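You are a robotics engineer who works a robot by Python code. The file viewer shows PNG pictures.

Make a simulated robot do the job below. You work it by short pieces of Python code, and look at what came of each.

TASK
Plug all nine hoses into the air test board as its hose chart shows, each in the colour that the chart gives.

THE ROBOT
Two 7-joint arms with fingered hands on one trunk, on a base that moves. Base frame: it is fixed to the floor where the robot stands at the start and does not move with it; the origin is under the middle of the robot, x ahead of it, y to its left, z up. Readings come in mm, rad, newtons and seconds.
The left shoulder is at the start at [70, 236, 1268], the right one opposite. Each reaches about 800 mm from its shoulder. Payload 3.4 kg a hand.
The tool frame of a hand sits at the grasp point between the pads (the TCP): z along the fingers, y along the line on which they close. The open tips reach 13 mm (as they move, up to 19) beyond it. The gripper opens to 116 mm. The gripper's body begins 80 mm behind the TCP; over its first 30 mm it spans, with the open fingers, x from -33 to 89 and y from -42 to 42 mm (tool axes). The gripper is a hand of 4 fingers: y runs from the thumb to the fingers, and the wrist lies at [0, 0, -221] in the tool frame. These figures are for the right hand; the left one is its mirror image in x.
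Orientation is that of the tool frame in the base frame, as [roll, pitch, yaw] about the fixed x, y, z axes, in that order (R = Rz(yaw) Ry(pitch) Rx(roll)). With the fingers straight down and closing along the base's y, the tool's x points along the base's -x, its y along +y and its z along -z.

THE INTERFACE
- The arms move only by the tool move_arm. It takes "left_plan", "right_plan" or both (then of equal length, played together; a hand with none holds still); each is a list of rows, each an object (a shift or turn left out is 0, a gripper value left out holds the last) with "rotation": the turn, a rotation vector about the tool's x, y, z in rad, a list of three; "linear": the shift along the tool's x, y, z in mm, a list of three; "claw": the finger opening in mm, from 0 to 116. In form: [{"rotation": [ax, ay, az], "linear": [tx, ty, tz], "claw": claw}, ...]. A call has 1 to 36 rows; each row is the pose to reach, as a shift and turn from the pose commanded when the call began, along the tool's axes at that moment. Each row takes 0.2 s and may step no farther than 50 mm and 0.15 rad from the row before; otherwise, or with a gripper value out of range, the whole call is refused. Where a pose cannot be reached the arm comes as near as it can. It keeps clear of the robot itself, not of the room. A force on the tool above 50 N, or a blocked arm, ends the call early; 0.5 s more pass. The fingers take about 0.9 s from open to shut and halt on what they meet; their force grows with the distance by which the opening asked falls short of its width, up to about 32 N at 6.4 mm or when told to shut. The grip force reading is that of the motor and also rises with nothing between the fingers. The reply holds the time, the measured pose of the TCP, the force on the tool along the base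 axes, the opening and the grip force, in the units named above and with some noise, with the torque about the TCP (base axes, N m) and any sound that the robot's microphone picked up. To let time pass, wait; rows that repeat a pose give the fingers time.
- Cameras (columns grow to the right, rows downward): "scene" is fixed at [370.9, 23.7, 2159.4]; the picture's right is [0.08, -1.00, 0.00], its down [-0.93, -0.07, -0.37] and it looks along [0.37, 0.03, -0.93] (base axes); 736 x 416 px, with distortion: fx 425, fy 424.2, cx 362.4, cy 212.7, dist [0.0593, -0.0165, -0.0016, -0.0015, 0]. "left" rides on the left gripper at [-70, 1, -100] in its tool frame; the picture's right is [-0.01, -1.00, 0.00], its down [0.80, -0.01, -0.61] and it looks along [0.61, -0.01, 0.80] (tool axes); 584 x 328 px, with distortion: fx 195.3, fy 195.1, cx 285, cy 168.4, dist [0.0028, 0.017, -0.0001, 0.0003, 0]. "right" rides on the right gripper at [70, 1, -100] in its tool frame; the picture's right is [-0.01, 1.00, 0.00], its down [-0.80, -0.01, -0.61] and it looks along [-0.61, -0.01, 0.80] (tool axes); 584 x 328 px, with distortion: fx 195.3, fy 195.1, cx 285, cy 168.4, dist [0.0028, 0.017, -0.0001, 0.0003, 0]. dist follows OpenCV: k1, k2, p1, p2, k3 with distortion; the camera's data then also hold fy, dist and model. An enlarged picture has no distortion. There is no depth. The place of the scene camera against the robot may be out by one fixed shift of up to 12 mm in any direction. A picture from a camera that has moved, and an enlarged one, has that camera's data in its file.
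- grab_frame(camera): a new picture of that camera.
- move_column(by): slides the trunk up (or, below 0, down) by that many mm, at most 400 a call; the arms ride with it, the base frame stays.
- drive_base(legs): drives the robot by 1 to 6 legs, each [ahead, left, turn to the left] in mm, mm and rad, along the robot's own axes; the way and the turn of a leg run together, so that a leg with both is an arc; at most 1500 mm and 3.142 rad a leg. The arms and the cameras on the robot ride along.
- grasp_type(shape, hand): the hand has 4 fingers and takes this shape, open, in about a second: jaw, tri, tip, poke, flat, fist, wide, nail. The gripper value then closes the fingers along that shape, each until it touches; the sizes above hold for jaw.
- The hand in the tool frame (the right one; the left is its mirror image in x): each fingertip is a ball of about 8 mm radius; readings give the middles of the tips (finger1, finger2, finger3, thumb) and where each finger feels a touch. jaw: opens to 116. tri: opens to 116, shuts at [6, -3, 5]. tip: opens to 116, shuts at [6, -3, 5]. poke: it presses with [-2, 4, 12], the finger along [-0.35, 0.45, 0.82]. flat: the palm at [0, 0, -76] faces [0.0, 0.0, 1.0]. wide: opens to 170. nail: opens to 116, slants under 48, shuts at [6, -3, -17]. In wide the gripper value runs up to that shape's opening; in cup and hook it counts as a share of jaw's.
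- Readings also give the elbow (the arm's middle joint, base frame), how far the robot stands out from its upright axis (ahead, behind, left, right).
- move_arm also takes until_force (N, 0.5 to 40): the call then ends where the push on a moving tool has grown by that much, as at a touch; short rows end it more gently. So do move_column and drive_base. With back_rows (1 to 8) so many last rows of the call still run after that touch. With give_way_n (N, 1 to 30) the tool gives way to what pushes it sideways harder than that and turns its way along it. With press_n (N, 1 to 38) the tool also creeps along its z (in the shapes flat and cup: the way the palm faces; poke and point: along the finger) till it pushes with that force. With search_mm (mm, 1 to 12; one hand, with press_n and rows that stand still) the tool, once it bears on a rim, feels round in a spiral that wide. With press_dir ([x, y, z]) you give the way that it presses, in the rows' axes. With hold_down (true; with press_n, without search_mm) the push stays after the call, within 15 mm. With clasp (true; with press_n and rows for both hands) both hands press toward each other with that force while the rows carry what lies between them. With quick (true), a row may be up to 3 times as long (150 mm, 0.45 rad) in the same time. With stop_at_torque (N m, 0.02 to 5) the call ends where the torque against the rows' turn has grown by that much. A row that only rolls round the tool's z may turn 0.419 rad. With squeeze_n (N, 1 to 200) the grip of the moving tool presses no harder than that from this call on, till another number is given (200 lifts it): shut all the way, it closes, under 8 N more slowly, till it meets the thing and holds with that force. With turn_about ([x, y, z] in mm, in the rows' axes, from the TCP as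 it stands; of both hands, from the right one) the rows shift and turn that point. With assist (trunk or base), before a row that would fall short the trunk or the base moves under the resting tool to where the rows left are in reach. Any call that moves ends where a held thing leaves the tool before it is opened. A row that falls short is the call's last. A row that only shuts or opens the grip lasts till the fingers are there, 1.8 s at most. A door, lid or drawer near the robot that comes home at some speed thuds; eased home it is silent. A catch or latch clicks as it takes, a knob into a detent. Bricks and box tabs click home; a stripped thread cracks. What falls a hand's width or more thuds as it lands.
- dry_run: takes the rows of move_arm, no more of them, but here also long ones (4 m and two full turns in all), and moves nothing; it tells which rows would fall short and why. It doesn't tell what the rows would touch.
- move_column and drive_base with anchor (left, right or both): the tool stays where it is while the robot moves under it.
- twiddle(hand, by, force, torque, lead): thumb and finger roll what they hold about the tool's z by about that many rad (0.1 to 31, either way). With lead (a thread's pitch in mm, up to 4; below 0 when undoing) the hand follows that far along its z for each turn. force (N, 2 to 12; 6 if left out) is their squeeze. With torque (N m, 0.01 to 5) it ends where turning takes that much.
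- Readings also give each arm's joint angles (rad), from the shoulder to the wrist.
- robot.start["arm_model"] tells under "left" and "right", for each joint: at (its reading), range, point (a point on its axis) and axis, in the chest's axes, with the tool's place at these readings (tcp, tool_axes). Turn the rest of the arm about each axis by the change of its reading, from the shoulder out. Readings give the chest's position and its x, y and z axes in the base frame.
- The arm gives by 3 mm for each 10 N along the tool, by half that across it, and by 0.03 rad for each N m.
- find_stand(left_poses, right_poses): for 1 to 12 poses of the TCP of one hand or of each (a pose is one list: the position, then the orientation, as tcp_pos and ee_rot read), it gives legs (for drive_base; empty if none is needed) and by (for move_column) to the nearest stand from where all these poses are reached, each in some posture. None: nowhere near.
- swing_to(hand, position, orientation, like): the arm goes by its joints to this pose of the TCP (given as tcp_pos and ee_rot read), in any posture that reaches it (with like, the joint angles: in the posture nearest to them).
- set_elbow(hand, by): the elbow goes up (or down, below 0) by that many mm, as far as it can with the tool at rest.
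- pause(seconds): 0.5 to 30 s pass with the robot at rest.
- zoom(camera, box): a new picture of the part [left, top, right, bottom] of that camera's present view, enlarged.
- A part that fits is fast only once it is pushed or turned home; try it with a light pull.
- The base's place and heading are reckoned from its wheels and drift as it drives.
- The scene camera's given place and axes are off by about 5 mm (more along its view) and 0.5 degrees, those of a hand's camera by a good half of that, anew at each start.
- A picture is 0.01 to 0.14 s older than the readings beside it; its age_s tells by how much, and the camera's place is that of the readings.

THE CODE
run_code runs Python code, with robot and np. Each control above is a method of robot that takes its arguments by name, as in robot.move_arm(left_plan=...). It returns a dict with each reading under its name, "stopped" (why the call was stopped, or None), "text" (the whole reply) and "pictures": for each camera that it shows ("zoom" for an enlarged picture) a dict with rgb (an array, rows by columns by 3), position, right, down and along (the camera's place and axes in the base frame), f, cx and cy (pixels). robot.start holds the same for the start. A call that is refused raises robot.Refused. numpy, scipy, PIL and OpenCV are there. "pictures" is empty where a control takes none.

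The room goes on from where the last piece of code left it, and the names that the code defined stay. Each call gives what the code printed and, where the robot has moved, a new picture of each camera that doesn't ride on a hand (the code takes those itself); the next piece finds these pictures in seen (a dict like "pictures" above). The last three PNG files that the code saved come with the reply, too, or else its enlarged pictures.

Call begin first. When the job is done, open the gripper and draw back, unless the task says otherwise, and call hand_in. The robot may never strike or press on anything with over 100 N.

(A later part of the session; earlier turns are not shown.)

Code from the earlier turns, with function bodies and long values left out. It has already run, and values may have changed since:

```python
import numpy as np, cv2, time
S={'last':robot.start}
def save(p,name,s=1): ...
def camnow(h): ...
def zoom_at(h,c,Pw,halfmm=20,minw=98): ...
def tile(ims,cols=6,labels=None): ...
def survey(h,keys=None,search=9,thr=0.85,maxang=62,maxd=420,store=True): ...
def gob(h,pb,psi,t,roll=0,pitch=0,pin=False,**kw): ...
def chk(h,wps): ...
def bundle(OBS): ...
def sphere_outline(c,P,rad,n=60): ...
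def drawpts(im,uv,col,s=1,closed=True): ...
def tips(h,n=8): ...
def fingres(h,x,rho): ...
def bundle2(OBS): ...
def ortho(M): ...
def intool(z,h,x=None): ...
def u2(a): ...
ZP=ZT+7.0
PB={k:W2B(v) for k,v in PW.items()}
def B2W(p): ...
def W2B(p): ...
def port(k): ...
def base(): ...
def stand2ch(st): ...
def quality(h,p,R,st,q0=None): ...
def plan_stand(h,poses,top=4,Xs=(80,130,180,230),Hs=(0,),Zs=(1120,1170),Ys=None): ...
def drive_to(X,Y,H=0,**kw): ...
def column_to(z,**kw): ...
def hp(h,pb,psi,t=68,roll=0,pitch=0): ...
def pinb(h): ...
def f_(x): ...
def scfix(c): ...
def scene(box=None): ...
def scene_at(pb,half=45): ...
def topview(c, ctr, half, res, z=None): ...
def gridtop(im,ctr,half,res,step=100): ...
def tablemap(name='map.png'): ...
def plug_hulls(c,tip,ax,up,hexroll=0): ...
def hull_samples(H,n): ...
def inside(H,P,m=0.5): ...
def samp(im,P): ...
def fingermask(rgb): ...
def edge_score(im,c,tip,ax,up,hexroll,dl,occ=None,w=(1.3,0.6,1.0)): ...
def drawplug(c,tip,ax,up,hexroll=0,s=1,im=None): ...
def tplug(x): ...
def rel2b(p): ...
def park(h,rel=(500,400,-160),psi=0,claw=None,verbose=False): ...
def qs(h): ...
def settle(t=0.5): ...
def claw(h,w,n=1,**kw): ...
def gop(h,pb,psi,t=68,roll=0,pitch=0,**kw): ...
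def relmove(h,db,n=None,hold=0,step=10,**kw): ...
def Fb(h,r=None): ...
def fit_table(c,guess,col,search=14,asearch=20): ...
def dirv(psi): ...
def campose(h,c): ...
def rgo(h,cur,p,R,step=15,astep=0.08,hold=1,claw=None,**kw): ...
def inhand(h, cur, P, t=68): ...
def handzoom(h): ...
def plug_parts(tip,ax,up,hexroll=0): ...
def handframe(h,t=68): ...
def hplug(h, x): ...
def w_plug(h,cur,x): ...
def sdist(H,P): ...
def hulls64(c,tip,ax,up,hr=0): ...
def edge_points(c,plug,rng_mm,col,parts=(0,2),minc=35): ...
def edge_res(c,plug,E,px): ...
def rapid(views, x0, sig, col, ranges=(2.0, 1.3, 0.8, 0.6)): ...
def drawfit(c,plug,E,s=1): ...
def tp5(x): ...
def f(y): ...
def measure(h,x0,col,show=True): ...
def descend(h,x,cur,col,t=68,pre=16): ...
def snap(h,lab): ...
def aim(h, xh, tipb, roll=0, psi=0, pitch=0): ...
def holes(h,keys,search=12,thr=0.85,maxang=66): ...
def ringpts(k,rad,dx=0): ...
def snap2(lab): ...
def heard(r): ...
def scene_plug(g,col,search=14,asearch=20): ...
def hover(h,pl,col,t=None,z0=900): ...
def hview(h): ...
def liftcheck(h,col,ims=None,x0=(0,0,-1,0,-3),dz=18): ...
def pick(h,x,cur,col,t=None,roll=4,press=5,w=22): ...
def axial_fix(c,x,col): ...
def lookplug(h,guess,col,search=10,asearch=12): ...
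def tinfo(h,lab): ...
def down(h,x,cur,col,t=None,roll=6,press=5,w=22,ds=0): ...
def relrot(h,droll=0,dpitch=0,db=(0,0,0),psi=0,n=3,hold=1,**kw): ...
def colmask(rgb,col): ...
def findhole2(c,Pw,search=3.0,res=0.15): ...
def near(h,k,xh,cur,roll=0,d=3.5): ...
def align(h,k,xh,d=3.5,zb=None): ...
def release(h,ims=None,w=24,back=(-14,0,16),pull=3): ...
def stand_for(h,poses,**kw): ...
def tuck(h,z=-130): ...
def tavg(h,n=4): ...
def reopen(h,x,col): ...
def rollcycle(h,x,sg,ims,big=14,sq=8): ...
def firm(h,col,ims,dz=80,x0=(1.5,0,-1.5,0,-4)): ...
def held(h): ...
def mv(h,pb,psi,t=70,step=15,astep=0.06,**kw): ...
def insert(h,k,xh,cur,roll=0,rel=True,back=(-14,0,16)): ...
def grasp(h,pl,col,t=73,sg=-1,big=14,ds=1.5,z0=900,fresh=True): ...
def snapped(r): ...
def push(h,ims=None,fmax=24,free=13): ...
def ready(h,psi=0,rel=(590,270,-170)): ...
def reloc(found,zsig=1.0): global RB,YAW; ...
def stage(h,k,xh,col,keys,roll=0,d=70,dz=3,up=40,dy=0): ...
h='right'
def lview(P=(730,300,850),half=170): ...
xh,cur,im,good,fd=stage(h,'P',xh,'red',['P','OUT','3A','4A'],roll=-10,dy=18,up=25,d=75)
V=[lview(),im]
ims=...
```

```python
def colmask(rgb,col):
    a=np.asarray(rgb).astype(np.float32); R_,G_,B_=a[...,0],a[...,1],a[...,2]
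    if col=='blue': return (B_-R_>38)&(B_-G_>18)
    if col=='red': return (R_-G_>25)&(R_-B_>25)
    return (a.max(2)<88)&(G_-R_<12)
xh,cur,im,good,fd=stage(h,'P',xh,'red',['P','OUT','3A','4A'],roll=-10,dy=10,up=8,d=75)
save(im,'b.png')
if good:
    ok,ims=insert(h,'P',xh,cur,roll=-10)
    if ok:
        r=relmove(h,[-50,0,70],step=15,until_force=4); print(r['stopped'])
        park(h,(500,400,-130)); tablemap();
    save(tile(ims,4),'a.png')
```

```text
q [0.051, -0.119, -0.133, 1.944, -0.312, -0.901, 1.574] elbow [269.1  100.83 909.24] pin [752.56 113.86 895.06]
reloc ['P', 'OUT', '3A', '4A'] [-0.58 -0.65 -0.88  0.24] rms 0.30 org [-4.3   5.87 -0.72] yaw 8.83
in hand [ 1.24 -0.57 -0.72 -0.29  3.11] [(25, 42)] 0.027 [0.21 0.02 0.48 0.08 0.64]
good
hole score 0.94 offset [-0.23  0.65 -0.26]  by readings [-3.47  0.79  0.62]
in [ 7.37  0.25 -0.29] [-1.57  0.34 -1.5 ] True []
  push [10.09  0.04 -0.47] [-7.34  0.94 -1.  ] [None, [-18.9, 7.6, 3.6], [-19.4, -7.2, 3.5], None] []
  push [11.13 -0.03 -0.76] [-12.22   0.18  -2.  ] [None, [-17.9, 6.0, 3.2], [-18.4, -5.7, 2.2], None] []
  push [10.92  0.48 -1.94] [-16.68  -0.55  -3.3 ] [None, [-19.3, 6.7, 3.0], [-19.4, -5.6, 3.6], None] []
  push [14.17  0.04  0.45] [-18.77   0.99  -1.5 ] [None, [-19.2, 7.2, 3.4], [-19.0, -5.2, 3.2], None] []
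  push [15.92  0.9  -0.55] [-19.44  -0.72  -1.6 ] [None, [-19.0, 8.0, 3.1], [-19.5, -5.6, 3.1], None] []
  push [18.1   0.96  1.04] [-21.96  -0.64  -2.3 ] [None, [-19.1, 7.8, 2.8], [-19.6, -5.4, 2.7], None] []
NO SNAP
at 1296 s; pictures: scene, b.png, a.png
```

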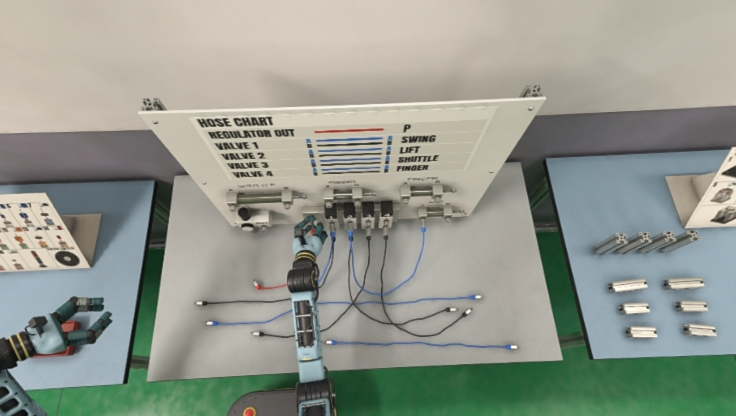

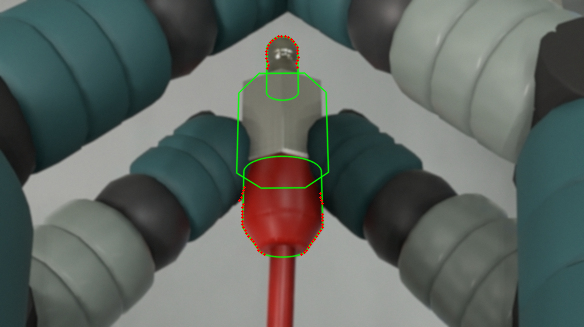

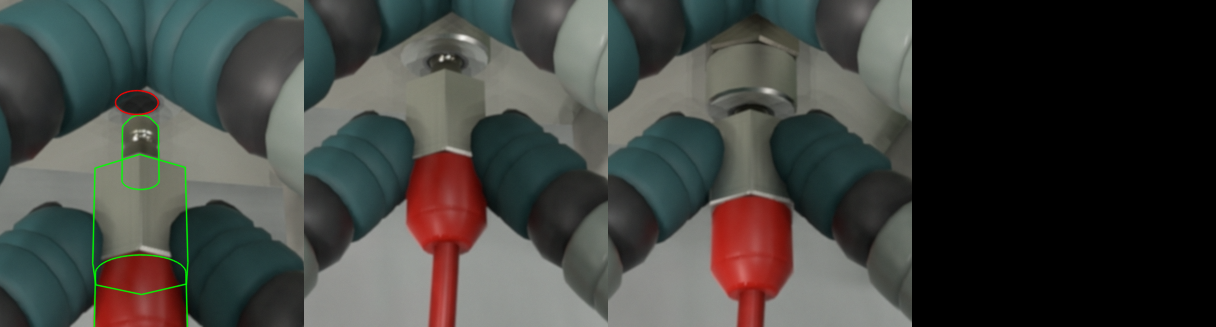

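```python
r=settle(); print(Fb(h),r['right_touch'])
for i in range(10):
    f=Fb(h)[0]
    if f>-2.0: break
    r=relmove(h,[max(f/3.5,-3),0,0],step=1,hold=2); print(pinb(h),Fb(h))
mv('left',(750,380,930),-72,78,step=20,astep=0.08); claw('left',90); settle()
cl=camnow('left')
def side(k='P',off=(-25,0,0),half=32): return zoom_at('left',cl,B2W(PB[k]+off),halfmm=half)
zs_=side(); save(tile([zs_['rgb'],hview(h)],2),'a.png',1.3)
```

```text
[-22.28  -0.08  -2.3 ] [None, [-19.9, 8.4, 2.7], [-19.0, -6.5, 2.9], None]
[841.6  104.02 893.42] [-16.24   1.    -1.6 ]
[841.4  104.06 893.3 ] [-10.68  -0.36  -0.2 ]
[841.57 104.55 891.88] [-4.3  -0.34 -0.1 ]
[841.37 104.49 892.08] [-1.98  0.92 -1.6 ]
at 1307 s; pictures: scene, a.png
```

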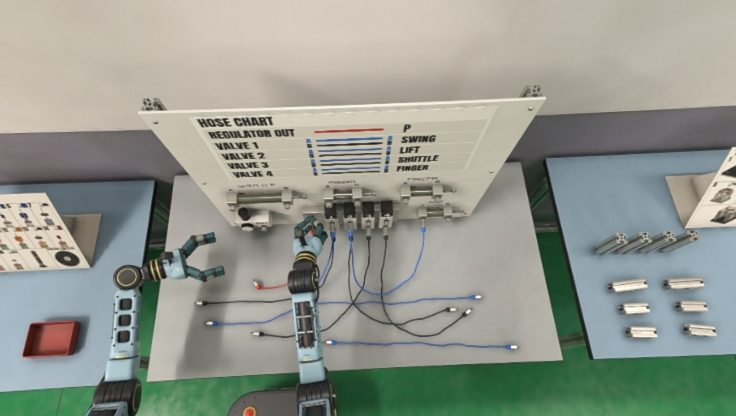

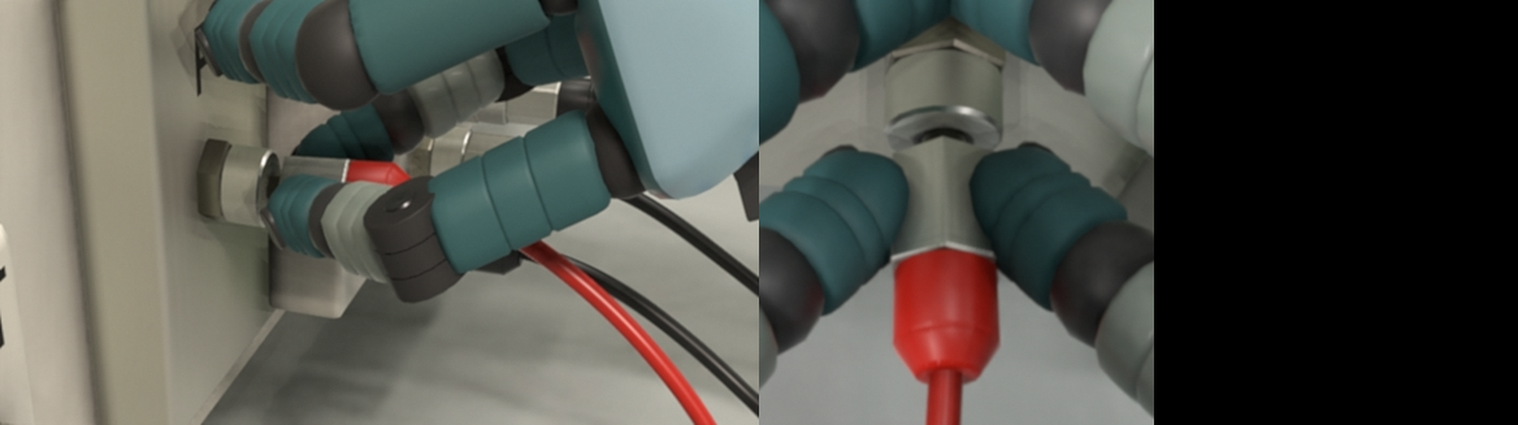

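```python
V=[]
def both(): V.append(np.hstack([side()['rgb'][:,60:524],hview(h)]))
r=relmove(h,[-0.6,0,0],hold=1); print(Fb(h))
r=claw(h,19,squeeze_n=200); settle(1); both(); print(heard(r))
r=relmove(h,[-31,0,0],step=3,hold=2,until_force=3); print(r['stopped'],pinb(h)-PB['P']); both()
save(tile(V,1),'a.png',1.3)
```

```text
[-0.71  1.93 -1.7 ]
[]
None [-39.2    0.51   2.2 ]
at 1313 s; pictures: scene, a.png
```

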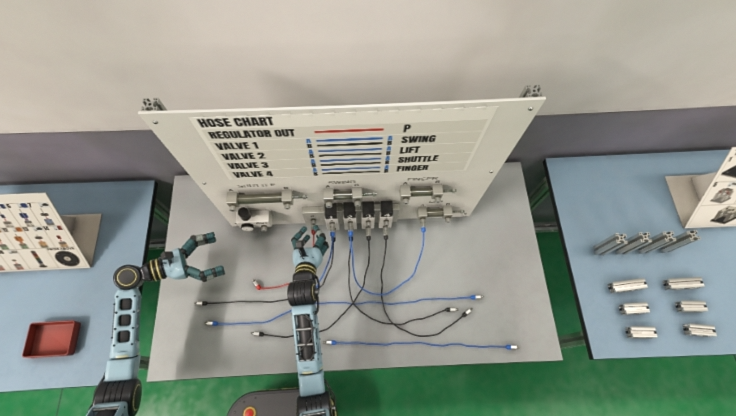

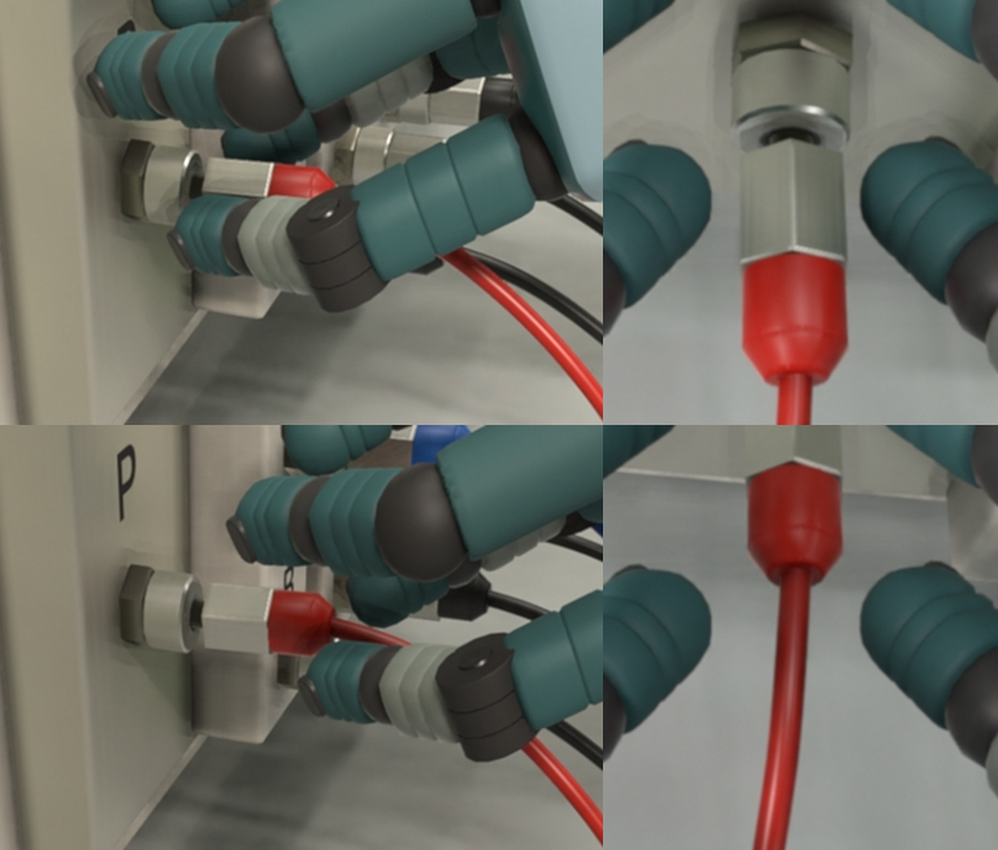

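```python
import inspect
import glob,os
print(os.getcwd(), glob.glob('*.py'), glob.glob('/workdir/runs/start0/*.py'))
V=[]; both(); 
print(pinb('right')-PB['P'], Fb('right'))
import cv2
from PIL import Image
Image.fromarray(V[0]).save('a.png')
```

```text
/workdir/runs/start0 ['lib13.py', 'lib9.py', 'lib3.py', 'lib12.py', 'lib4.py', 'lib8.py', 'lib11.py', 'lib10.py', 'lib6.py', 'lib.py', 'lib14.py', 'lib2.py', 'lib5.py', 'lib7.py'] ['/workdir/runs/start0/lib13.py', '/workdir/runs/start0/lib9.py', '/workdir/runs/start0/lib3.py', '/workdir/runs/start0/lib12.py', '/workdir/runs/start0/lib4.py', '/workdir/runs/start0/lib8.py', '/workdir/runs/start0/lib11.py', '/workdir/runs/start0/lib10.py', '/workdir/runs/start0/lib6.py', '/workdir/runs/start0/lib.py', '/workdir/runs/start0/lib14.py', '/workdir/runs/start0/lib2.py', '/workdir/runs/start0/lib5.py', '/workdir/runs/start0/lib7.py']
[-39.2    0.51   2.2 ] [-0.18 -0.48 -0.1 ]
at 1313 s; pictures: a.png
```

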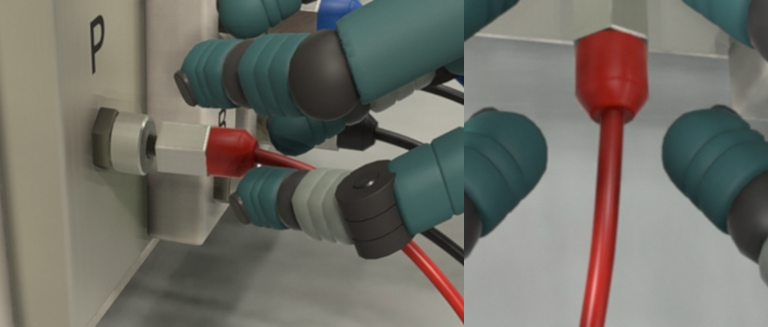

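```python
h='right'
r=relmove(h,[0,-0.3,-1.7],hold=1)
r=claw(h,10,squeeze_n=18); tinfo(h,'10')
r=claw(h,0,n=2,squeeze_n=18); tinfo(h,'0'); print(pinb(h)-PB['P'],Fb(h))
V=[]; both(); Image.fromarray(V[0]).save('a.png')
```

```text
10 tips [[-19.3, 9.8, 3.7], [-19.2, -9.5, 4.3]] touch [None, None] Fz 0.2 gf 0.0 gap 8.6
0 tips [[-19.2, 8.0, 6.2], [-18.9, -7.5, 5.5]] touch [None, None] Fz 0.1 gf 18.2 gap 0.2
[-40.93  -0.45   0.61] [-3.64 -0.65  0.1 ]
at 1317 s; pictures: scene, a.png
```

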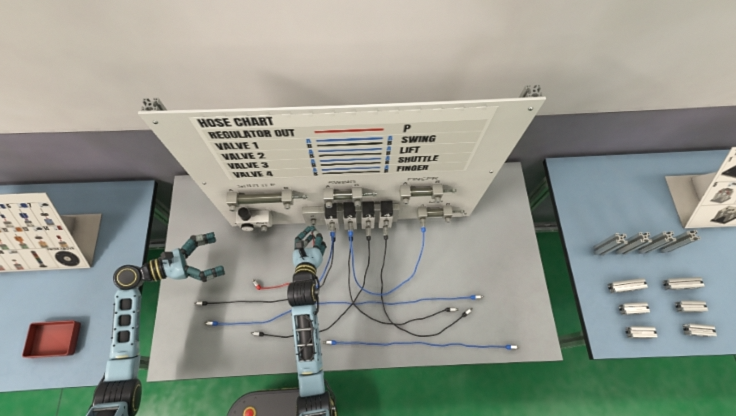

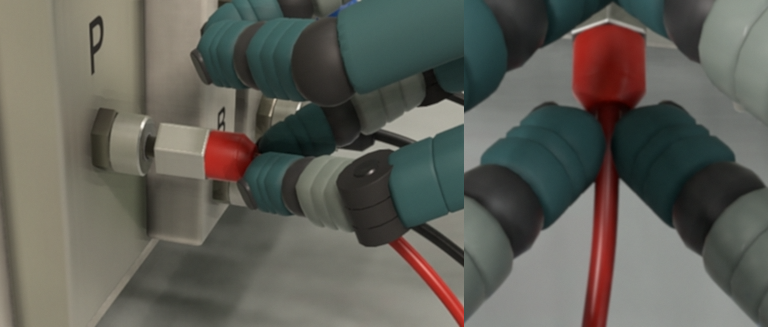

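```python
print(S['last'].get(h+'_touch'))
V=[]
for i in range(4):
    r=relmove(h,[2,0,0],n=2,hold=2); print(pinb(h)-PB['P'],Fb(h),r.get(h+'_touch'),r[h+'_fingertips'][1:3],heard(r))
    if snapped(r) or np.hypot(*Fb(h)[1:])>6 or Fb(h)[0]<-26: break
both(); Image.fromarray(V[0]).save('a.png')
```

```text
None
[-40.28  -0.13   0.61] [-6.63 -0.99 -1.  ] None [[-19.2, 8.0, 6.2], [-19.0, -7.1, 6.3]] []
[-39.28   0.12   0.21] [-10.13   0.56  -0.8 ] None [[-19.2, 8.0, 6.2], [-19.0, -7.1, 6.3]] []
[-37.79   0.18   0.62] [-11.71   0.2   -0.3 ] None [[-19.2, 8.0, 6.2], [-19.0, -7.1, 6.3]] []
[-35.36   0.21  -0.58] [-10.36   0.4   -0.6 ] None [[-19.2, 8.0, 6.2], [-19.0, -7.1, 6.3]] ['heard: snap']
at 1325 s; pictures: scene, a.png
```

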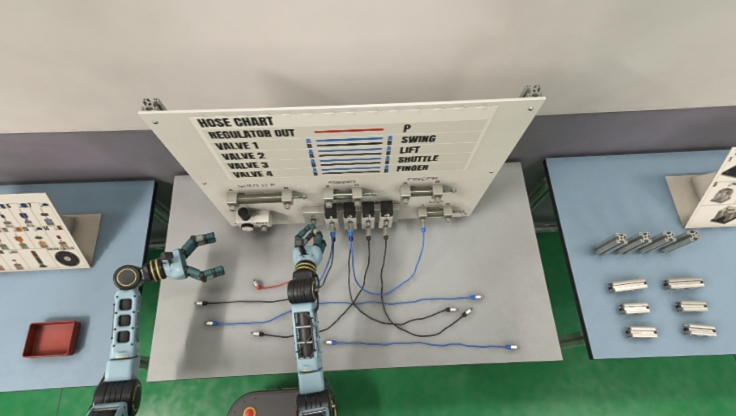

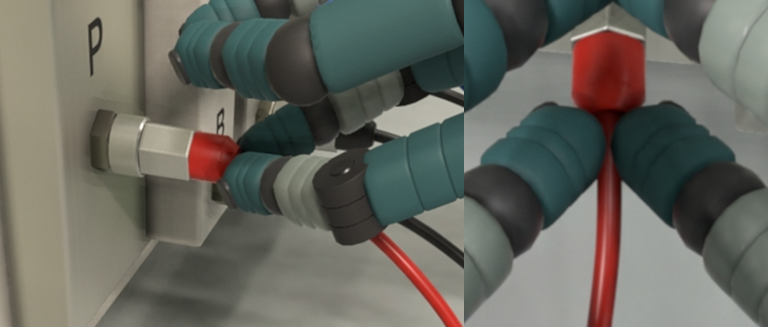

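```python
r=relmove(h,[-9,0,0],step=1.5,hold=1); print(Fb(h))
r=claw(h,26,squeeze_n=200)
V=[]; both()
r=relmove(h,[-14,0,16],step=3,until_force=4); print(r['stopped'],Fb(h))
r=relmove(h,[-50,0,60],step=15,until_force=4); print(r['stopped'],Fb(h),heard(r))
both()
Image.fromarray(np.vstack(V)).save('a.png')
park(h); park('left'); tablemap(); print(base())
```

```text
[ 5.74 -0.18 -0.6 ]
None [-0.21 -0.07 -0.2 ]
None [0.14 0.28 0.2 ] []
[ 162.58  302.56   -0.01 1178.2 ]
at 1341 s; pictures: scene, a.png, map.png
```

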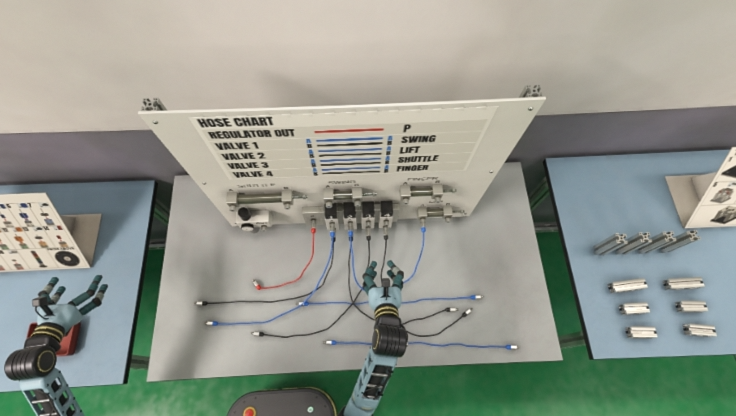

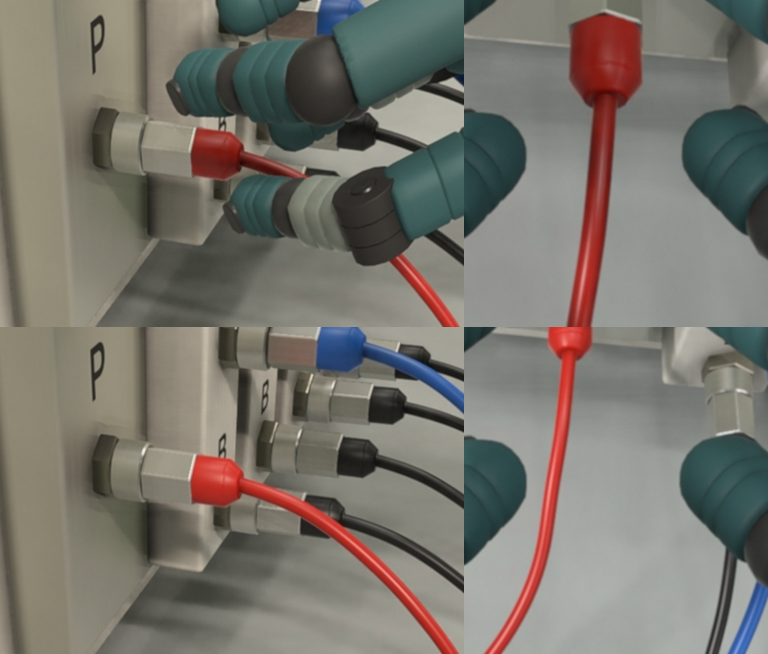

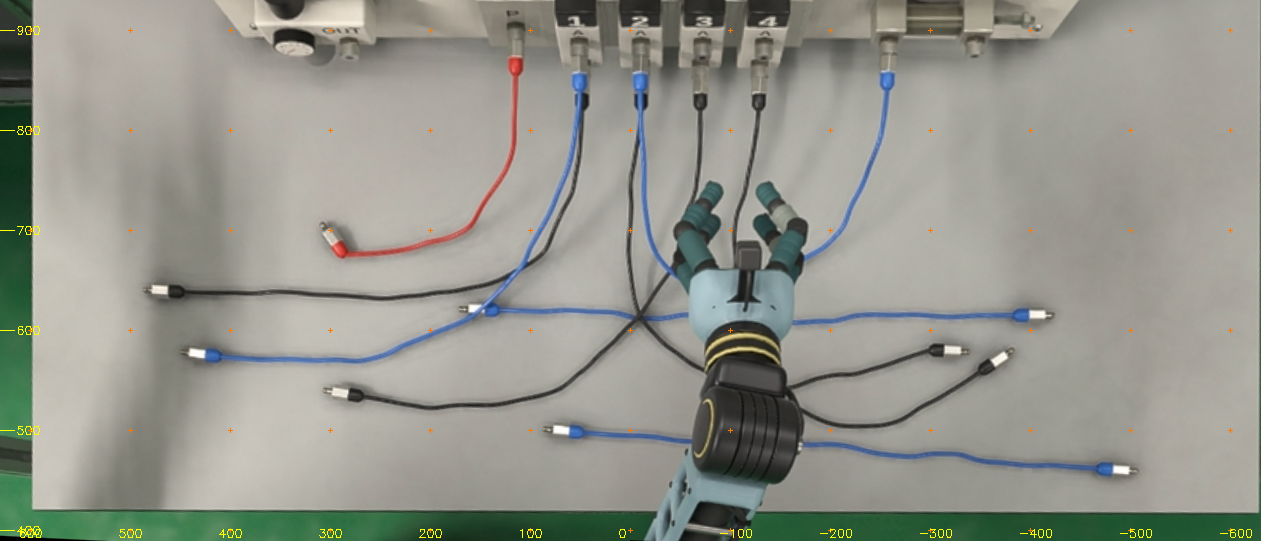

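```python
S['org'][2]=0.3
pl,im0=scene_plug((694,298,35),'red'); print(pl)
Image.fromarray(im0).save('a.png')
h='right'
st=stand_for(h,[hp(h,np.r_[pl[:2],ZP],pl[2],73),hp(h,np.r_[pl[:2],ZP+120],pl[2],73),hp(h,PB['OUT']+[-90,0,40],0,70),hp(h,PB['OUT']+[-10,0,0],0,70)],Xs=(140,170,200,230),Ys=(250,300,350,400,450),Zs=(1140,1178))
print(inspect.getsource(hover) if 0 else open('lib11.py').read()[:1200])
```

```text
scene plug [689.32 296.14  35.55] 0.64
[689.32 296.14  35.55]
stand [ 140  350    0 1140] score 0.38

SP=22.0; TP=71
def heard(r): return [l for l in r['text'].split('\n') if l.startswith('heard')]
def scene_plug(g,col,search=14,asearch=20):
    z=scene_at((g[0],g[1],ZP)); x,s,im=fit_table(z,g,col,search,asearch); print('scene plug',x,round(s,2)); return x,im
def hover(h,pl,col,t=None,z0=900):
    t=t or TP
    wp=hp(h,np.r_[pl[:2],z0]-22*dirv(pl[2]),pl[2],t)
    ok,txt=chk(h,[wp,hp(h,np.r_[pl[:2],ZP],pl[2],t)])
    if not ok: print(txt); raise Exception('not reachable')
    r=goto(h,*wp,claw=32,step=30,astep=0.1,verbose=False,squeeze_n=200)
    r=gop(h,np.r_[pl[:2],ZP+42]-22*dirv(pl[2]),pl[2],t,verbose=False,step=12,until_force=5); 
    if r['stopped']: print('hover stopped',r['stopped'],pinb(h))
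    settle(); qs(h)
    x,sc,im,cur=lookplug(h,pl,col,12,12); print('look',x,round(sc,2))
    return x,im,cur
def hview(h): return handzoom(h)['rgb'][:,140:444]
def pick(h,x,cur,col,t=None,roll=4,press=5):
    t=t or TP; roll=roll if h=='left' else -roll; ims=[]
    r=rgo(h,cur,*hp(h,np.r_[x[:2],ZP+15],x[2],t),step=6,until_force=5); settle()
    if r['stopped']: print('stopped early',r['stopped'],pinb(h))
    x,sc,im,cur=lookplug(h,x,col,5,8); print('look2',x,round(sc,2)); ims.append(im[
at 1341 s; pictures: a.png
```

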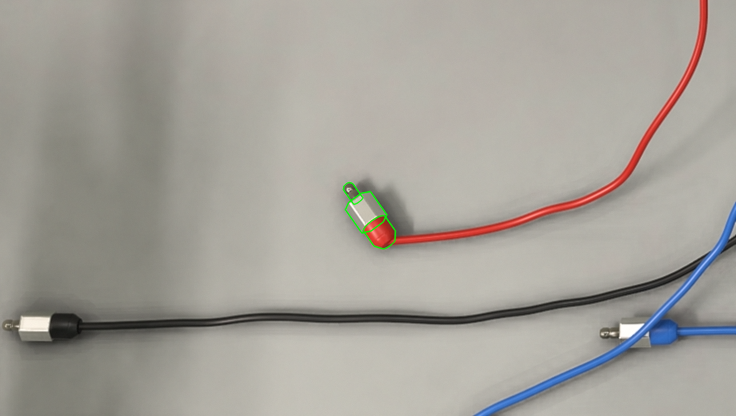

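```python
tuck('left',-60)
drive_to(st[0]+20,st[1]); column_to(1150); print(base())
mv(h,[pl[0]-70,pl[1]-45,900],pl[2],73,step=25,astep=0.1); settle()
cr=camnow('right'); z1=zoom_at('right',cr,B2W([pl[0],pl[1],ZP]),halfmm=35)
cl=camnow('left'); z2=zoom_at('left',cl,B2W([pl[0],pl[1],ZP]),halfmm=35)
Image.fromarray(np.vstack([z1['rgb'],z2['rgb']])).save('a.png')
```

```text
base [ 158.75  352.84   -0.01 1178.7 ] None 
[ 158.75  352.84   -0.01 1150.  ]
at 1349 s; pictures: scene, a.png
```

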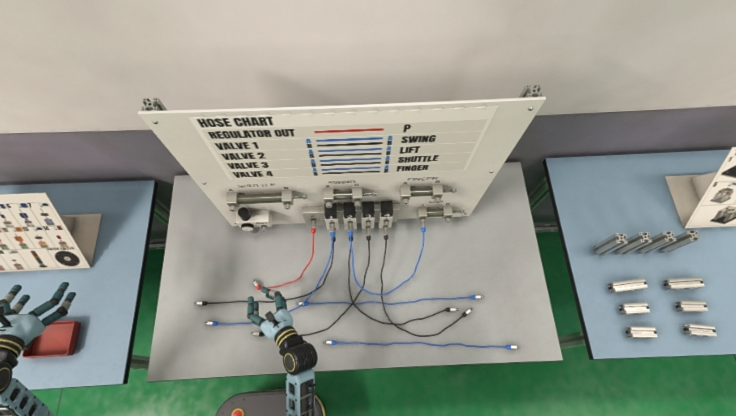

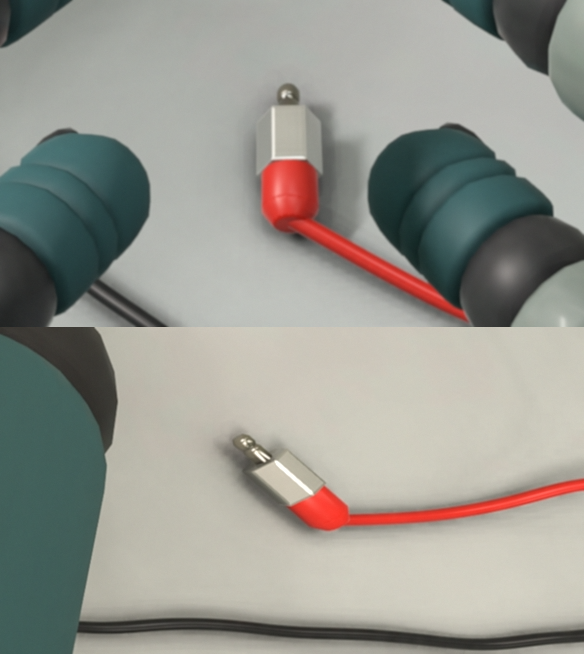

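```python
x,ims=grasp(h,pl,'red',sg=-1,z0=900)
Image.fromarray(np.hstack(ims)).save('a.png')
```

```text
q [-0.216, -0.082, -0.096, 1.991, 0.735, -0.745, 0.707] elbow [198.43 138.61 877.2 ] pin [671.03 281.17 826.93]
look [689.65 297.68  35.51] 0.59
look2 [690.34 297.77  35.4 ] 0.56
down z=788.0 tips [[-18.7, 16.2, 5.3], [-18.6, -16.8, 4.8]] touch [None, [-23.7, -17.6, 12.5]] Fz 3.5 gf 0.1 gap 18.1
sq tips [[-19.3, 13.3, 4.1], [-19.6, -14.2, 5.7]] touch [[-20.9, 7.4, 5.5], [-20.1, -10.0, 5.8]] Fz 3.5 gf 8.3 gap 1.2
up tips [[-19.4, 11.4, 4.0], [-19.4, -14.0, 3.3]] touch [[-20.1, 6.7, 4.9], [-19.4, -9.3, 4.5]] Fz -0.4 gf 8.0 gap 0.9
tilt tips [[-19.4, 11.4, 4.0], [-18.4, -12.6, 3.2]] touch [[-20.9, 6.7, 4.9], [-19.9, -7.9, 4.4]] Fz 0.2 gf 8.1 gap 0.9
set tips [[-19.4, 11.4, 4.0], [-19.1, -14.0, 4.1]] touch [[-20.2, 7.3, 4.9], [-18.9, -7.7, 4.0]] Fz 5.6 gf 8.3 gap 0.8
0 tips [[-19.4, 11.4, 4.0], [-18.5, -13.0, 4.1]] touch [[-20.4, 7.8, 5.3], [-18.9, -8.7, 4.4]] Fz 6.0 gf 8.4 gap 0.8
1 tips [[-19.4, 11.4, 4.0], [-18.5, -13.0, 4.1]] touch [[-19.3, 7.0, 5.3], [-18.1, -7.8, 4.2]] Fz 8.0 gf 7.8 gap 0.8
2 tips [[-19.4, 11.4, 4.0], [-18.5, -13.0, 4.1]] touch [[-19.7, 7.5, 6.1], [-19.3, -7.9, 3.9]] Fz 9.3 gf 8.1 gap 0.8
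at 1373 s; pictures: scene, a.png
```

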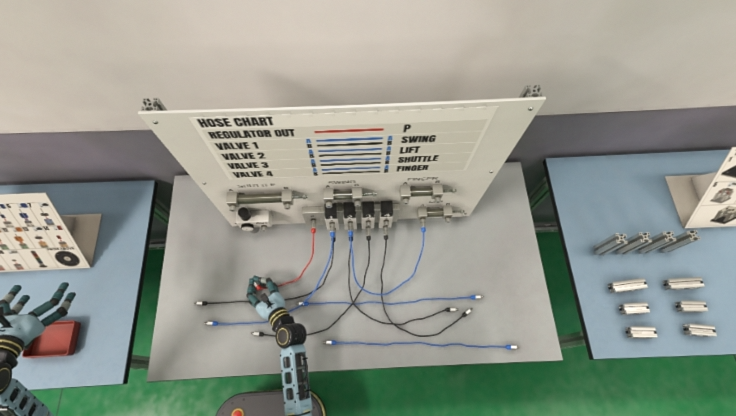

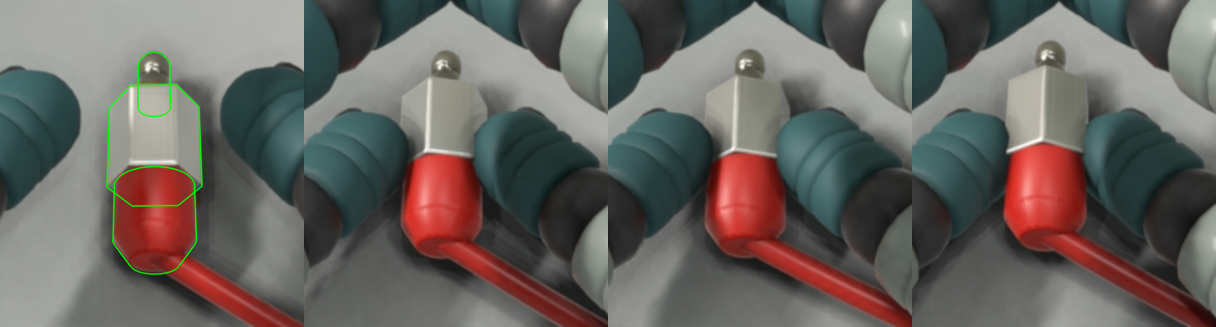

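```python
ims=[]; xh=firm(h,'red',ims,dz=70); print(xh)
Image.fromarray(np.hstack(ims)).save('a.png')
```

```text
up14 tips [[-18.9, 10.8, 3.5], [-18.5, -13.0, 4.1]] touch [[-18.2, 4.8, 3.5], [-18.2, -7.9, 3.9]] Fz -0.6 gf 13.6 gap 1.1
touch [19.03 17.7  14.1   3.88]
in hand [ 1.66  0.64 -1.02 -1.27 -3.93] [(22, 38)] 0.036 [0.29 0.03 0.64 0.1  0.67]
[ 1.66  0.64 -1.02 -1.27 -3.93]
at 1382 s; pictures: scene, a.png
```

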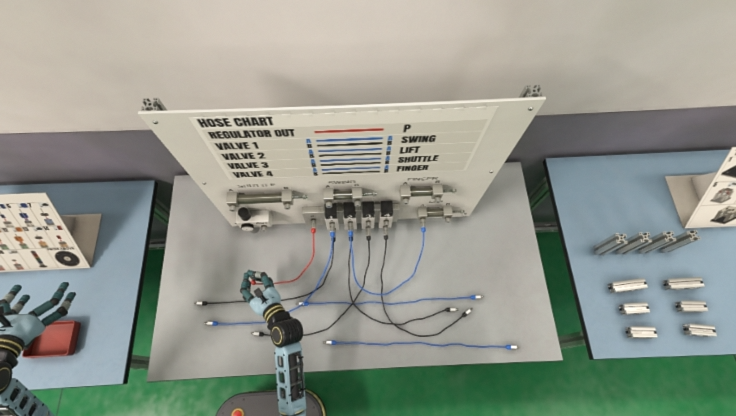

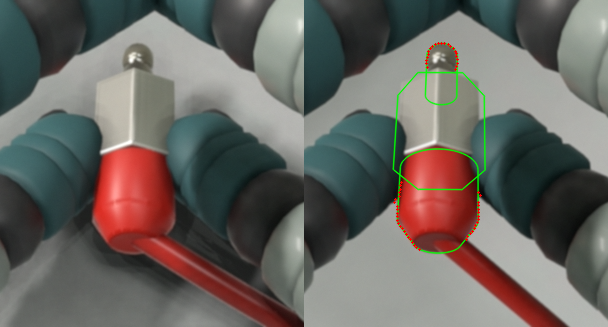

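```python
mv(h,[710,275,900],15,72,step=10,astep=0.05); print(Fb(h),held(h))
xh,cur,im,good,fd=stage(h,'OUT',xh,'red',['OUT','ShA','ShB','3A','4A'],roll=0)
print(xh,list(fd.keys()),Fb(h))
Image.fromarray(np.hstack([im,camnow(h)['rgb']])).save('a.png')
```

```text
[ 0.62  0.11 -0.7 ] True
   q [0.03, -0.091, -0.384, 1.988, -0.499, -0.855, 1.957] elbow [259.3  149.29 879.6 ] pin [735.52 256.21 904.25]
reloc ['OUT'] [-0.94  2.04 -0.31  0.  ] rms 0.00 org [-5.54  7.74 -0.01] yaw 8.83
in hand [ 1.5   0.72 -0.52 -1.36 -4.59] [(21, 42)] 0.029 [0.22 0.03 0.46 0.09 0.47]
good
[ 1.5   0.72 -0.52 -1.36 -4.59] ['OUT'] [-0.63 -0.81 -1.4 ]
Traceback (most recent call last):
  File "code111", line 4, in <module>
    Image.fromarray(np.hstack([im,camnow(h)['rgb']])).save('a.png')
                    ~~~~~~~~~^^^^^^^^^^^^^^^^^^^^^^^
ValueError: all the input array dimensions except for the concatenation axis must match exactly, but along dimension 0, the array at index 0 has size 327 and the array at index 1 has size 328
at 1389 s; pictures: scene, 1599_zoom.png, 1600_zoom.png
```

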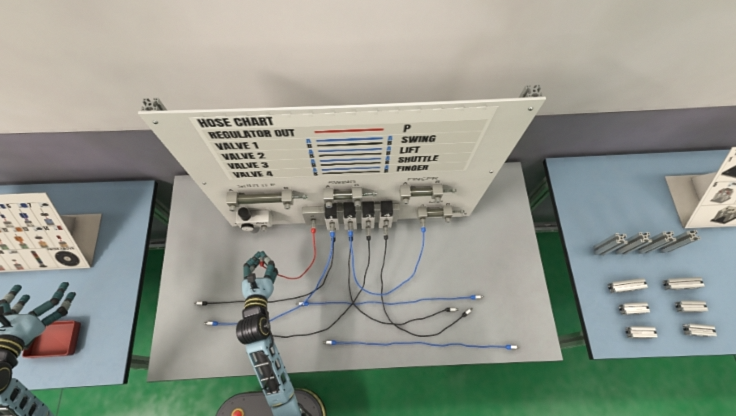

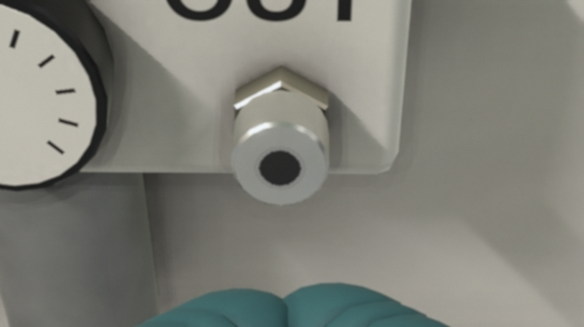

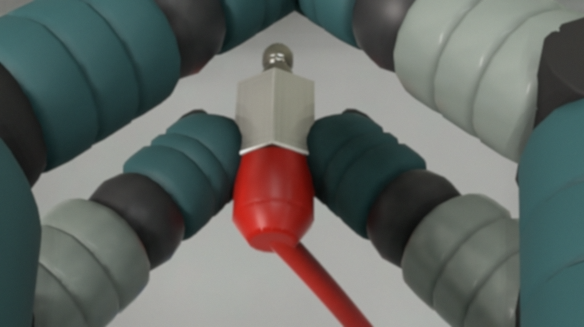

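```python
def sv(ims,name='a.png'):
    H=max(i.shape[0] for i in ims)
    Image.fromarray(np.hstack([np.pad(np.asarray(i),((0,H-i.shape[0]),(0,0),(0,0))) for i in ims]).astype(np.uint8)).save(name)
ok,ims=insert(h,'OUT',xh,cur,0); sv(ims)
```

```text
hole score 0.92 offset [-0.17  1.04 -0.1 ]  by readings [-3.07 -1.25  0.42]
in [ 9.14  0.58 -0.3 ] [-0.83 -0.78 -2.9 ] True []
  push [11.14  0.78 -0.19] [-8.48  0.1  -2.9 ] [None, [-19.2, 5.8, 3.3], [-18.5, -7.9, 3.9], None] []
  push [12.72  0.   -1.29] [-13.92  -0.37  -2.8 ] [None, [-18.9, 6.4, 3.7], [-19.7, -7.9, 3.8], None] []
  push [13.41  0.79 -0.98] [-17.56  -0.31  -4.2 ] [None, [-19.0, 6.5, 2.9], [-19.0, -8.0, 4.4], None] []
  push [14.4  -0.67  0.52] [-20.67  -0.84  -3.5 ] [None, [-18.7, 5.6, 2.6], [-19.3, -8.1, 2.4], None] []
  push [18.22 -0.16  0.22] [-22.19  -0.8   -2.8 ] [None, [-19.1, 6.4, 3.4], [-19.4, -7.5, 2.7], None] []
  push [20.8   1.47  1.72] [-22.29  -0.79  -1.7 ] [None, [-18.5, 5.8, 3.2], [-18.3, -7.8, 2.8], None] []
NO SNAP
at 1404 s; pictures: scene, a.png
```

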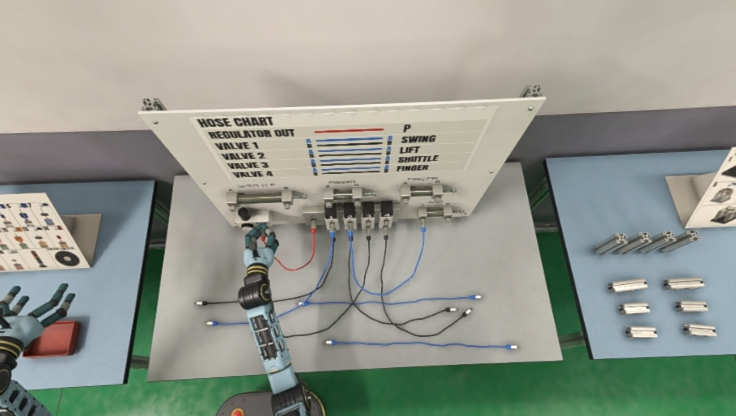

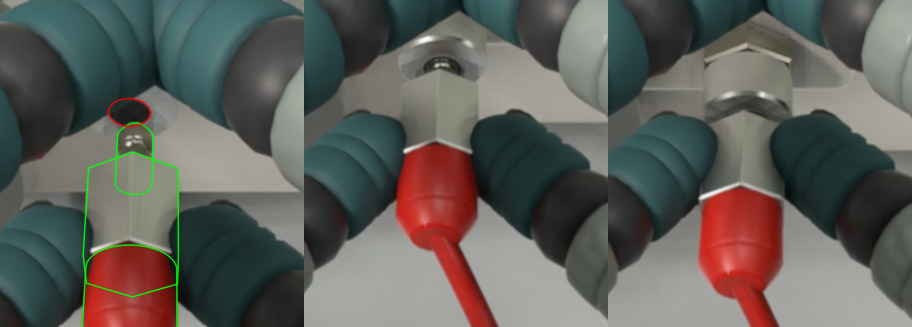

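```python
def behind(h,k,dx=-41.0,w=20):
    for i in range(6):
        f=Fb(h)[0]
        if f>-2: break
        r=relmove(h,[max(f/2.2,-6),0,0],step=1.5,hold=1)
    d0=pinb(h)-PB[k]; print('unloaded',d0,Fb(h))
    r=claw(h,w,squeeze_n=200); settle(); d=pinb(h)-PB[k]; print('open',d,Fb(h))
    r=relmove(h,[dx-d[0],0,0],step=2.5,hold=1,until_force=3); print('back',pinb(h)-PB[k],Fb(h),r['stopped'])
    return hview(h)
im=behind(h,'OUT'); 
cl=camnow('left'); sv([im,side('OUT')['rgb']])
```

```text
unloaded [-6.29 -1.83  1.19] [ 1.06 -0.37 -0.6 ]
open [-7.89 -2.09  0.39] [-0.2   0.64 -0.1 ]
back [-41.15  -1.9   -0.31] [-0.86  0.34  0.3 ] None
at 1411 s; pictures: scene, a.png
```

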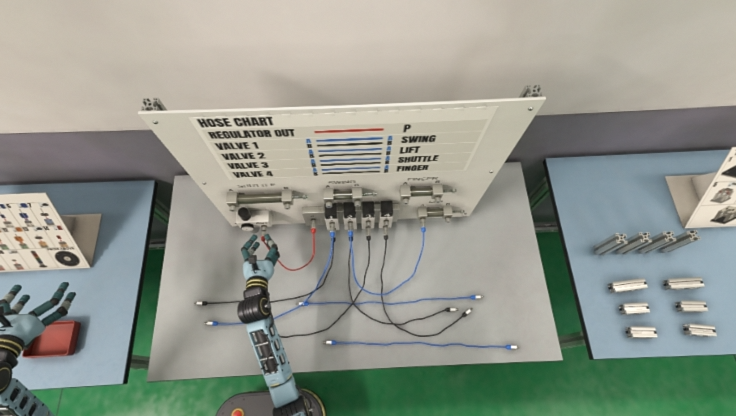

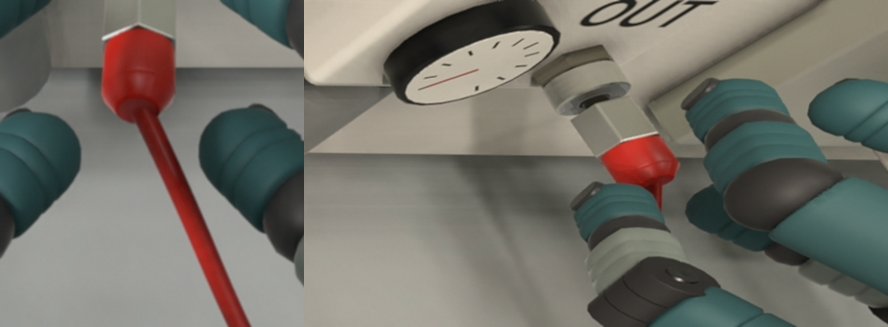

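```python
def shove(h,k,n=7,fmax=32):
    r=claw(h,10,squeeze_n=18); r=claw(h,0,n=2,squeeze_n=18); print('shut',pinb(h)-PB[k],Fb(h),r[h+'_fingertips'][1:3],r.get(h+'_touch'))
    ims=[hview(h)]
    for i in range(n):
        r=relmove(h,[2,0,0],n=2,hold=2); print(' ',pinb(h)-PB[k],Fb(h),r.get(h+'_touch'),heard(r))
        if snapped(r): return True,ims+[hview(h)]
        if np.hypot(*Fb(h)[1:])>6 or Fb(h)[0]<-fmax or (pinb(h)-PB[k])[0]>-31: break
    return False,ims+[hview(h)]
ok,ims=shove(h,'OUT'); sv(ims+[side('OUT')['rgb']]); print(ok)
```

```text
shut [-41.14  -1.79   0.19] [-0.32 -0.76 -1.3 ] [[-19.3, 6.5, 6.7], [-18.0, -3.2, 5.9]] None
  [-39.81  -0.8    0.09] [-0.47 -0.43  0.1 ] None []
  [-39.62  -0.63  -0.01] [-4.18  0.45 -0.4 ] None []
  [-39.1   -0.4    1.49] [-8.29  0.68  0.8 ] None []
  [-37.9   -1.69   2.3 ] [-9.9   1.44  0.9 ] None []
  [-36.38  -0.71   2.7 ] [-14.78   1.89  -0.4 ] None []
  [-37.24  -0.79   2.8 ] [-17.14   1.04  -0.4 ] None []
  [-33.21  -0.91   1.9 ] [-14.94   0.9    0.2 ] None ['heard: snap']
True
at 1423 s; pictures: scene, a.png
```

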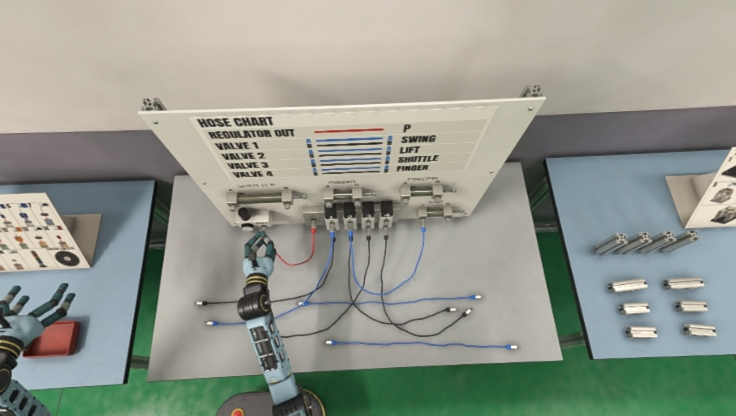

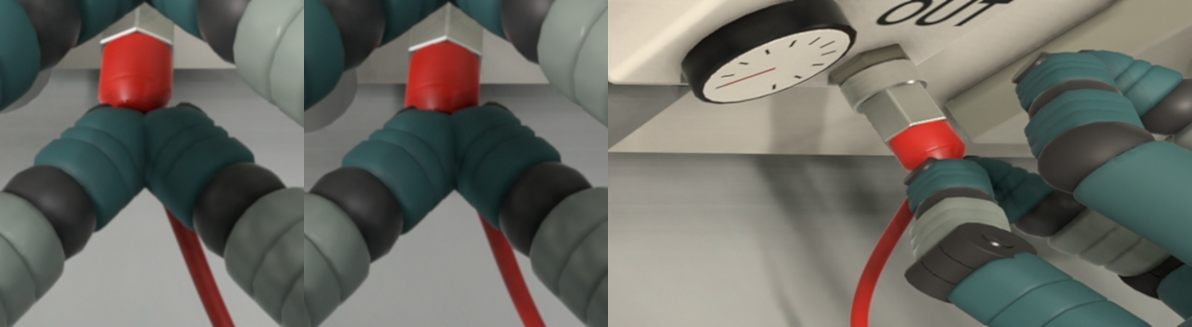

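```python
def leave(h,w=26):
    for i in range(5):
        f=Fb(h)[0]
        if f>-2: break
        r=relmove(h,[max(f/2.2,-6),0,0],step=1.5,hold=1)
    r=claw(h,w,squeeze_n=200)
    r=relmove(h,[-14,0,16],step=3,until_force=4); print(r['stopped'],Fb(h),heard(r))
leave(h)
r=relmove(h,[-50,0,60],step=15,until_force=4); print(r['stopped'],Fb(h),heard(r))
cl=camnow('left'); sv([side('OUT')['rgb']])
tuck(h,-60); tablemap()
```

```text
None [-0.3  -1.27  0.2 ] []
None [ 0.58 -0.19 -0.5 ] []
at 1437 s; pictures: scene, a.png, map.png
```

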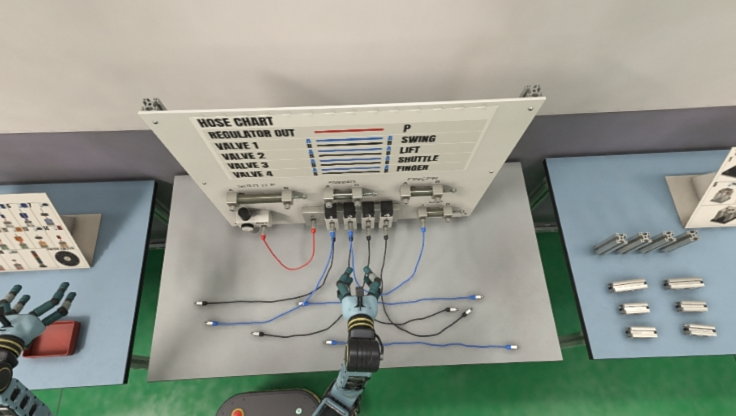

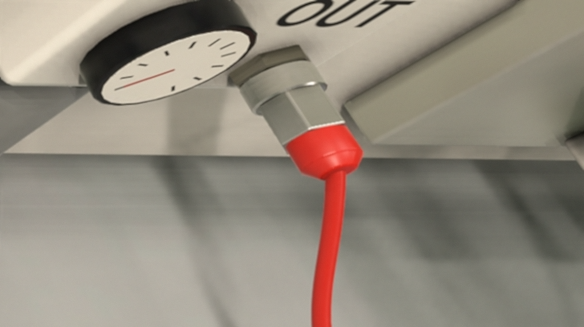

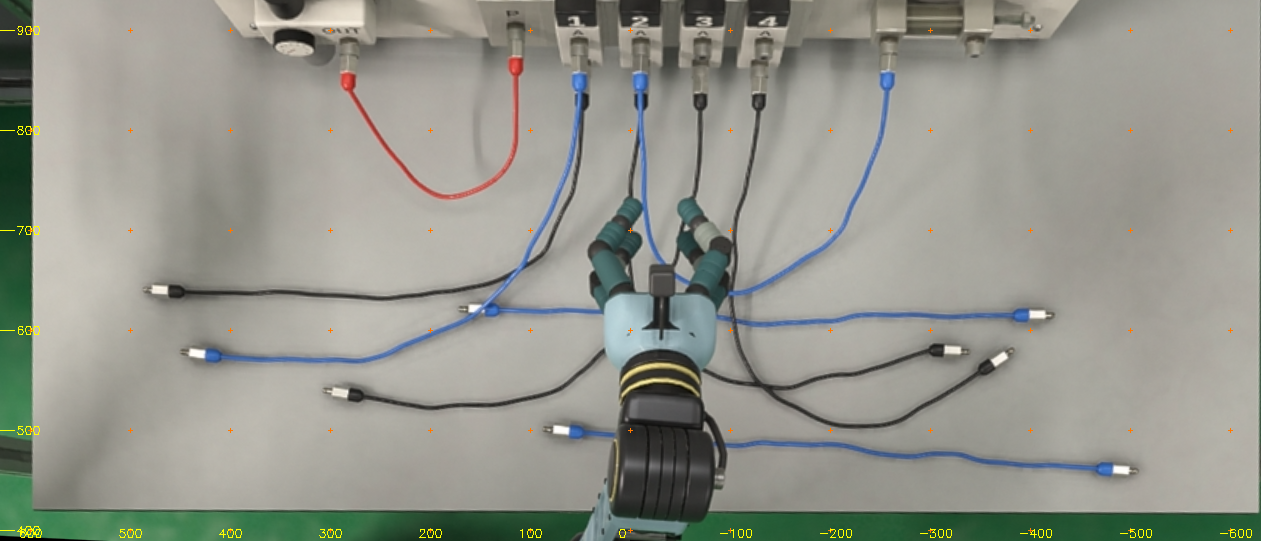

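```python
S['org'][2]=0.3
h='right'
pl,im0=scene_plug((500,64,87),'blue'); sv([im0])
st=stand_for(h,[hp(h,np.r_[pl[:2],ZP],pl[2],73),hp(h,np.r_[pl[:2],ZP+120],pl[2],73),hp(h,np.r_[pl[:2]+[30,-30],ZP+170],45,70)],Xs=(20,50,80,110),Ys=(-100,-60,-20,20,60),Zs=(1140,1175))
st2=stand_for(h,[hp(h,[560,0,960],30,70),hp(h,PB['4A']+[-90,0,40],0,70),hp(h,PB['4A']+[-10,0,0],0,70)],Xs=(80,110,140,170),Ys=(-20,20,60,100,140),Zs=(1140,1175))
```

```text
scene plug [499.17  65.5   85.11] 0.5
stand [  20  -60    0 1140] score 0.51
stand [  80  -20    0 1175] score 0.27
at 1437 s; pictures: a.png
```

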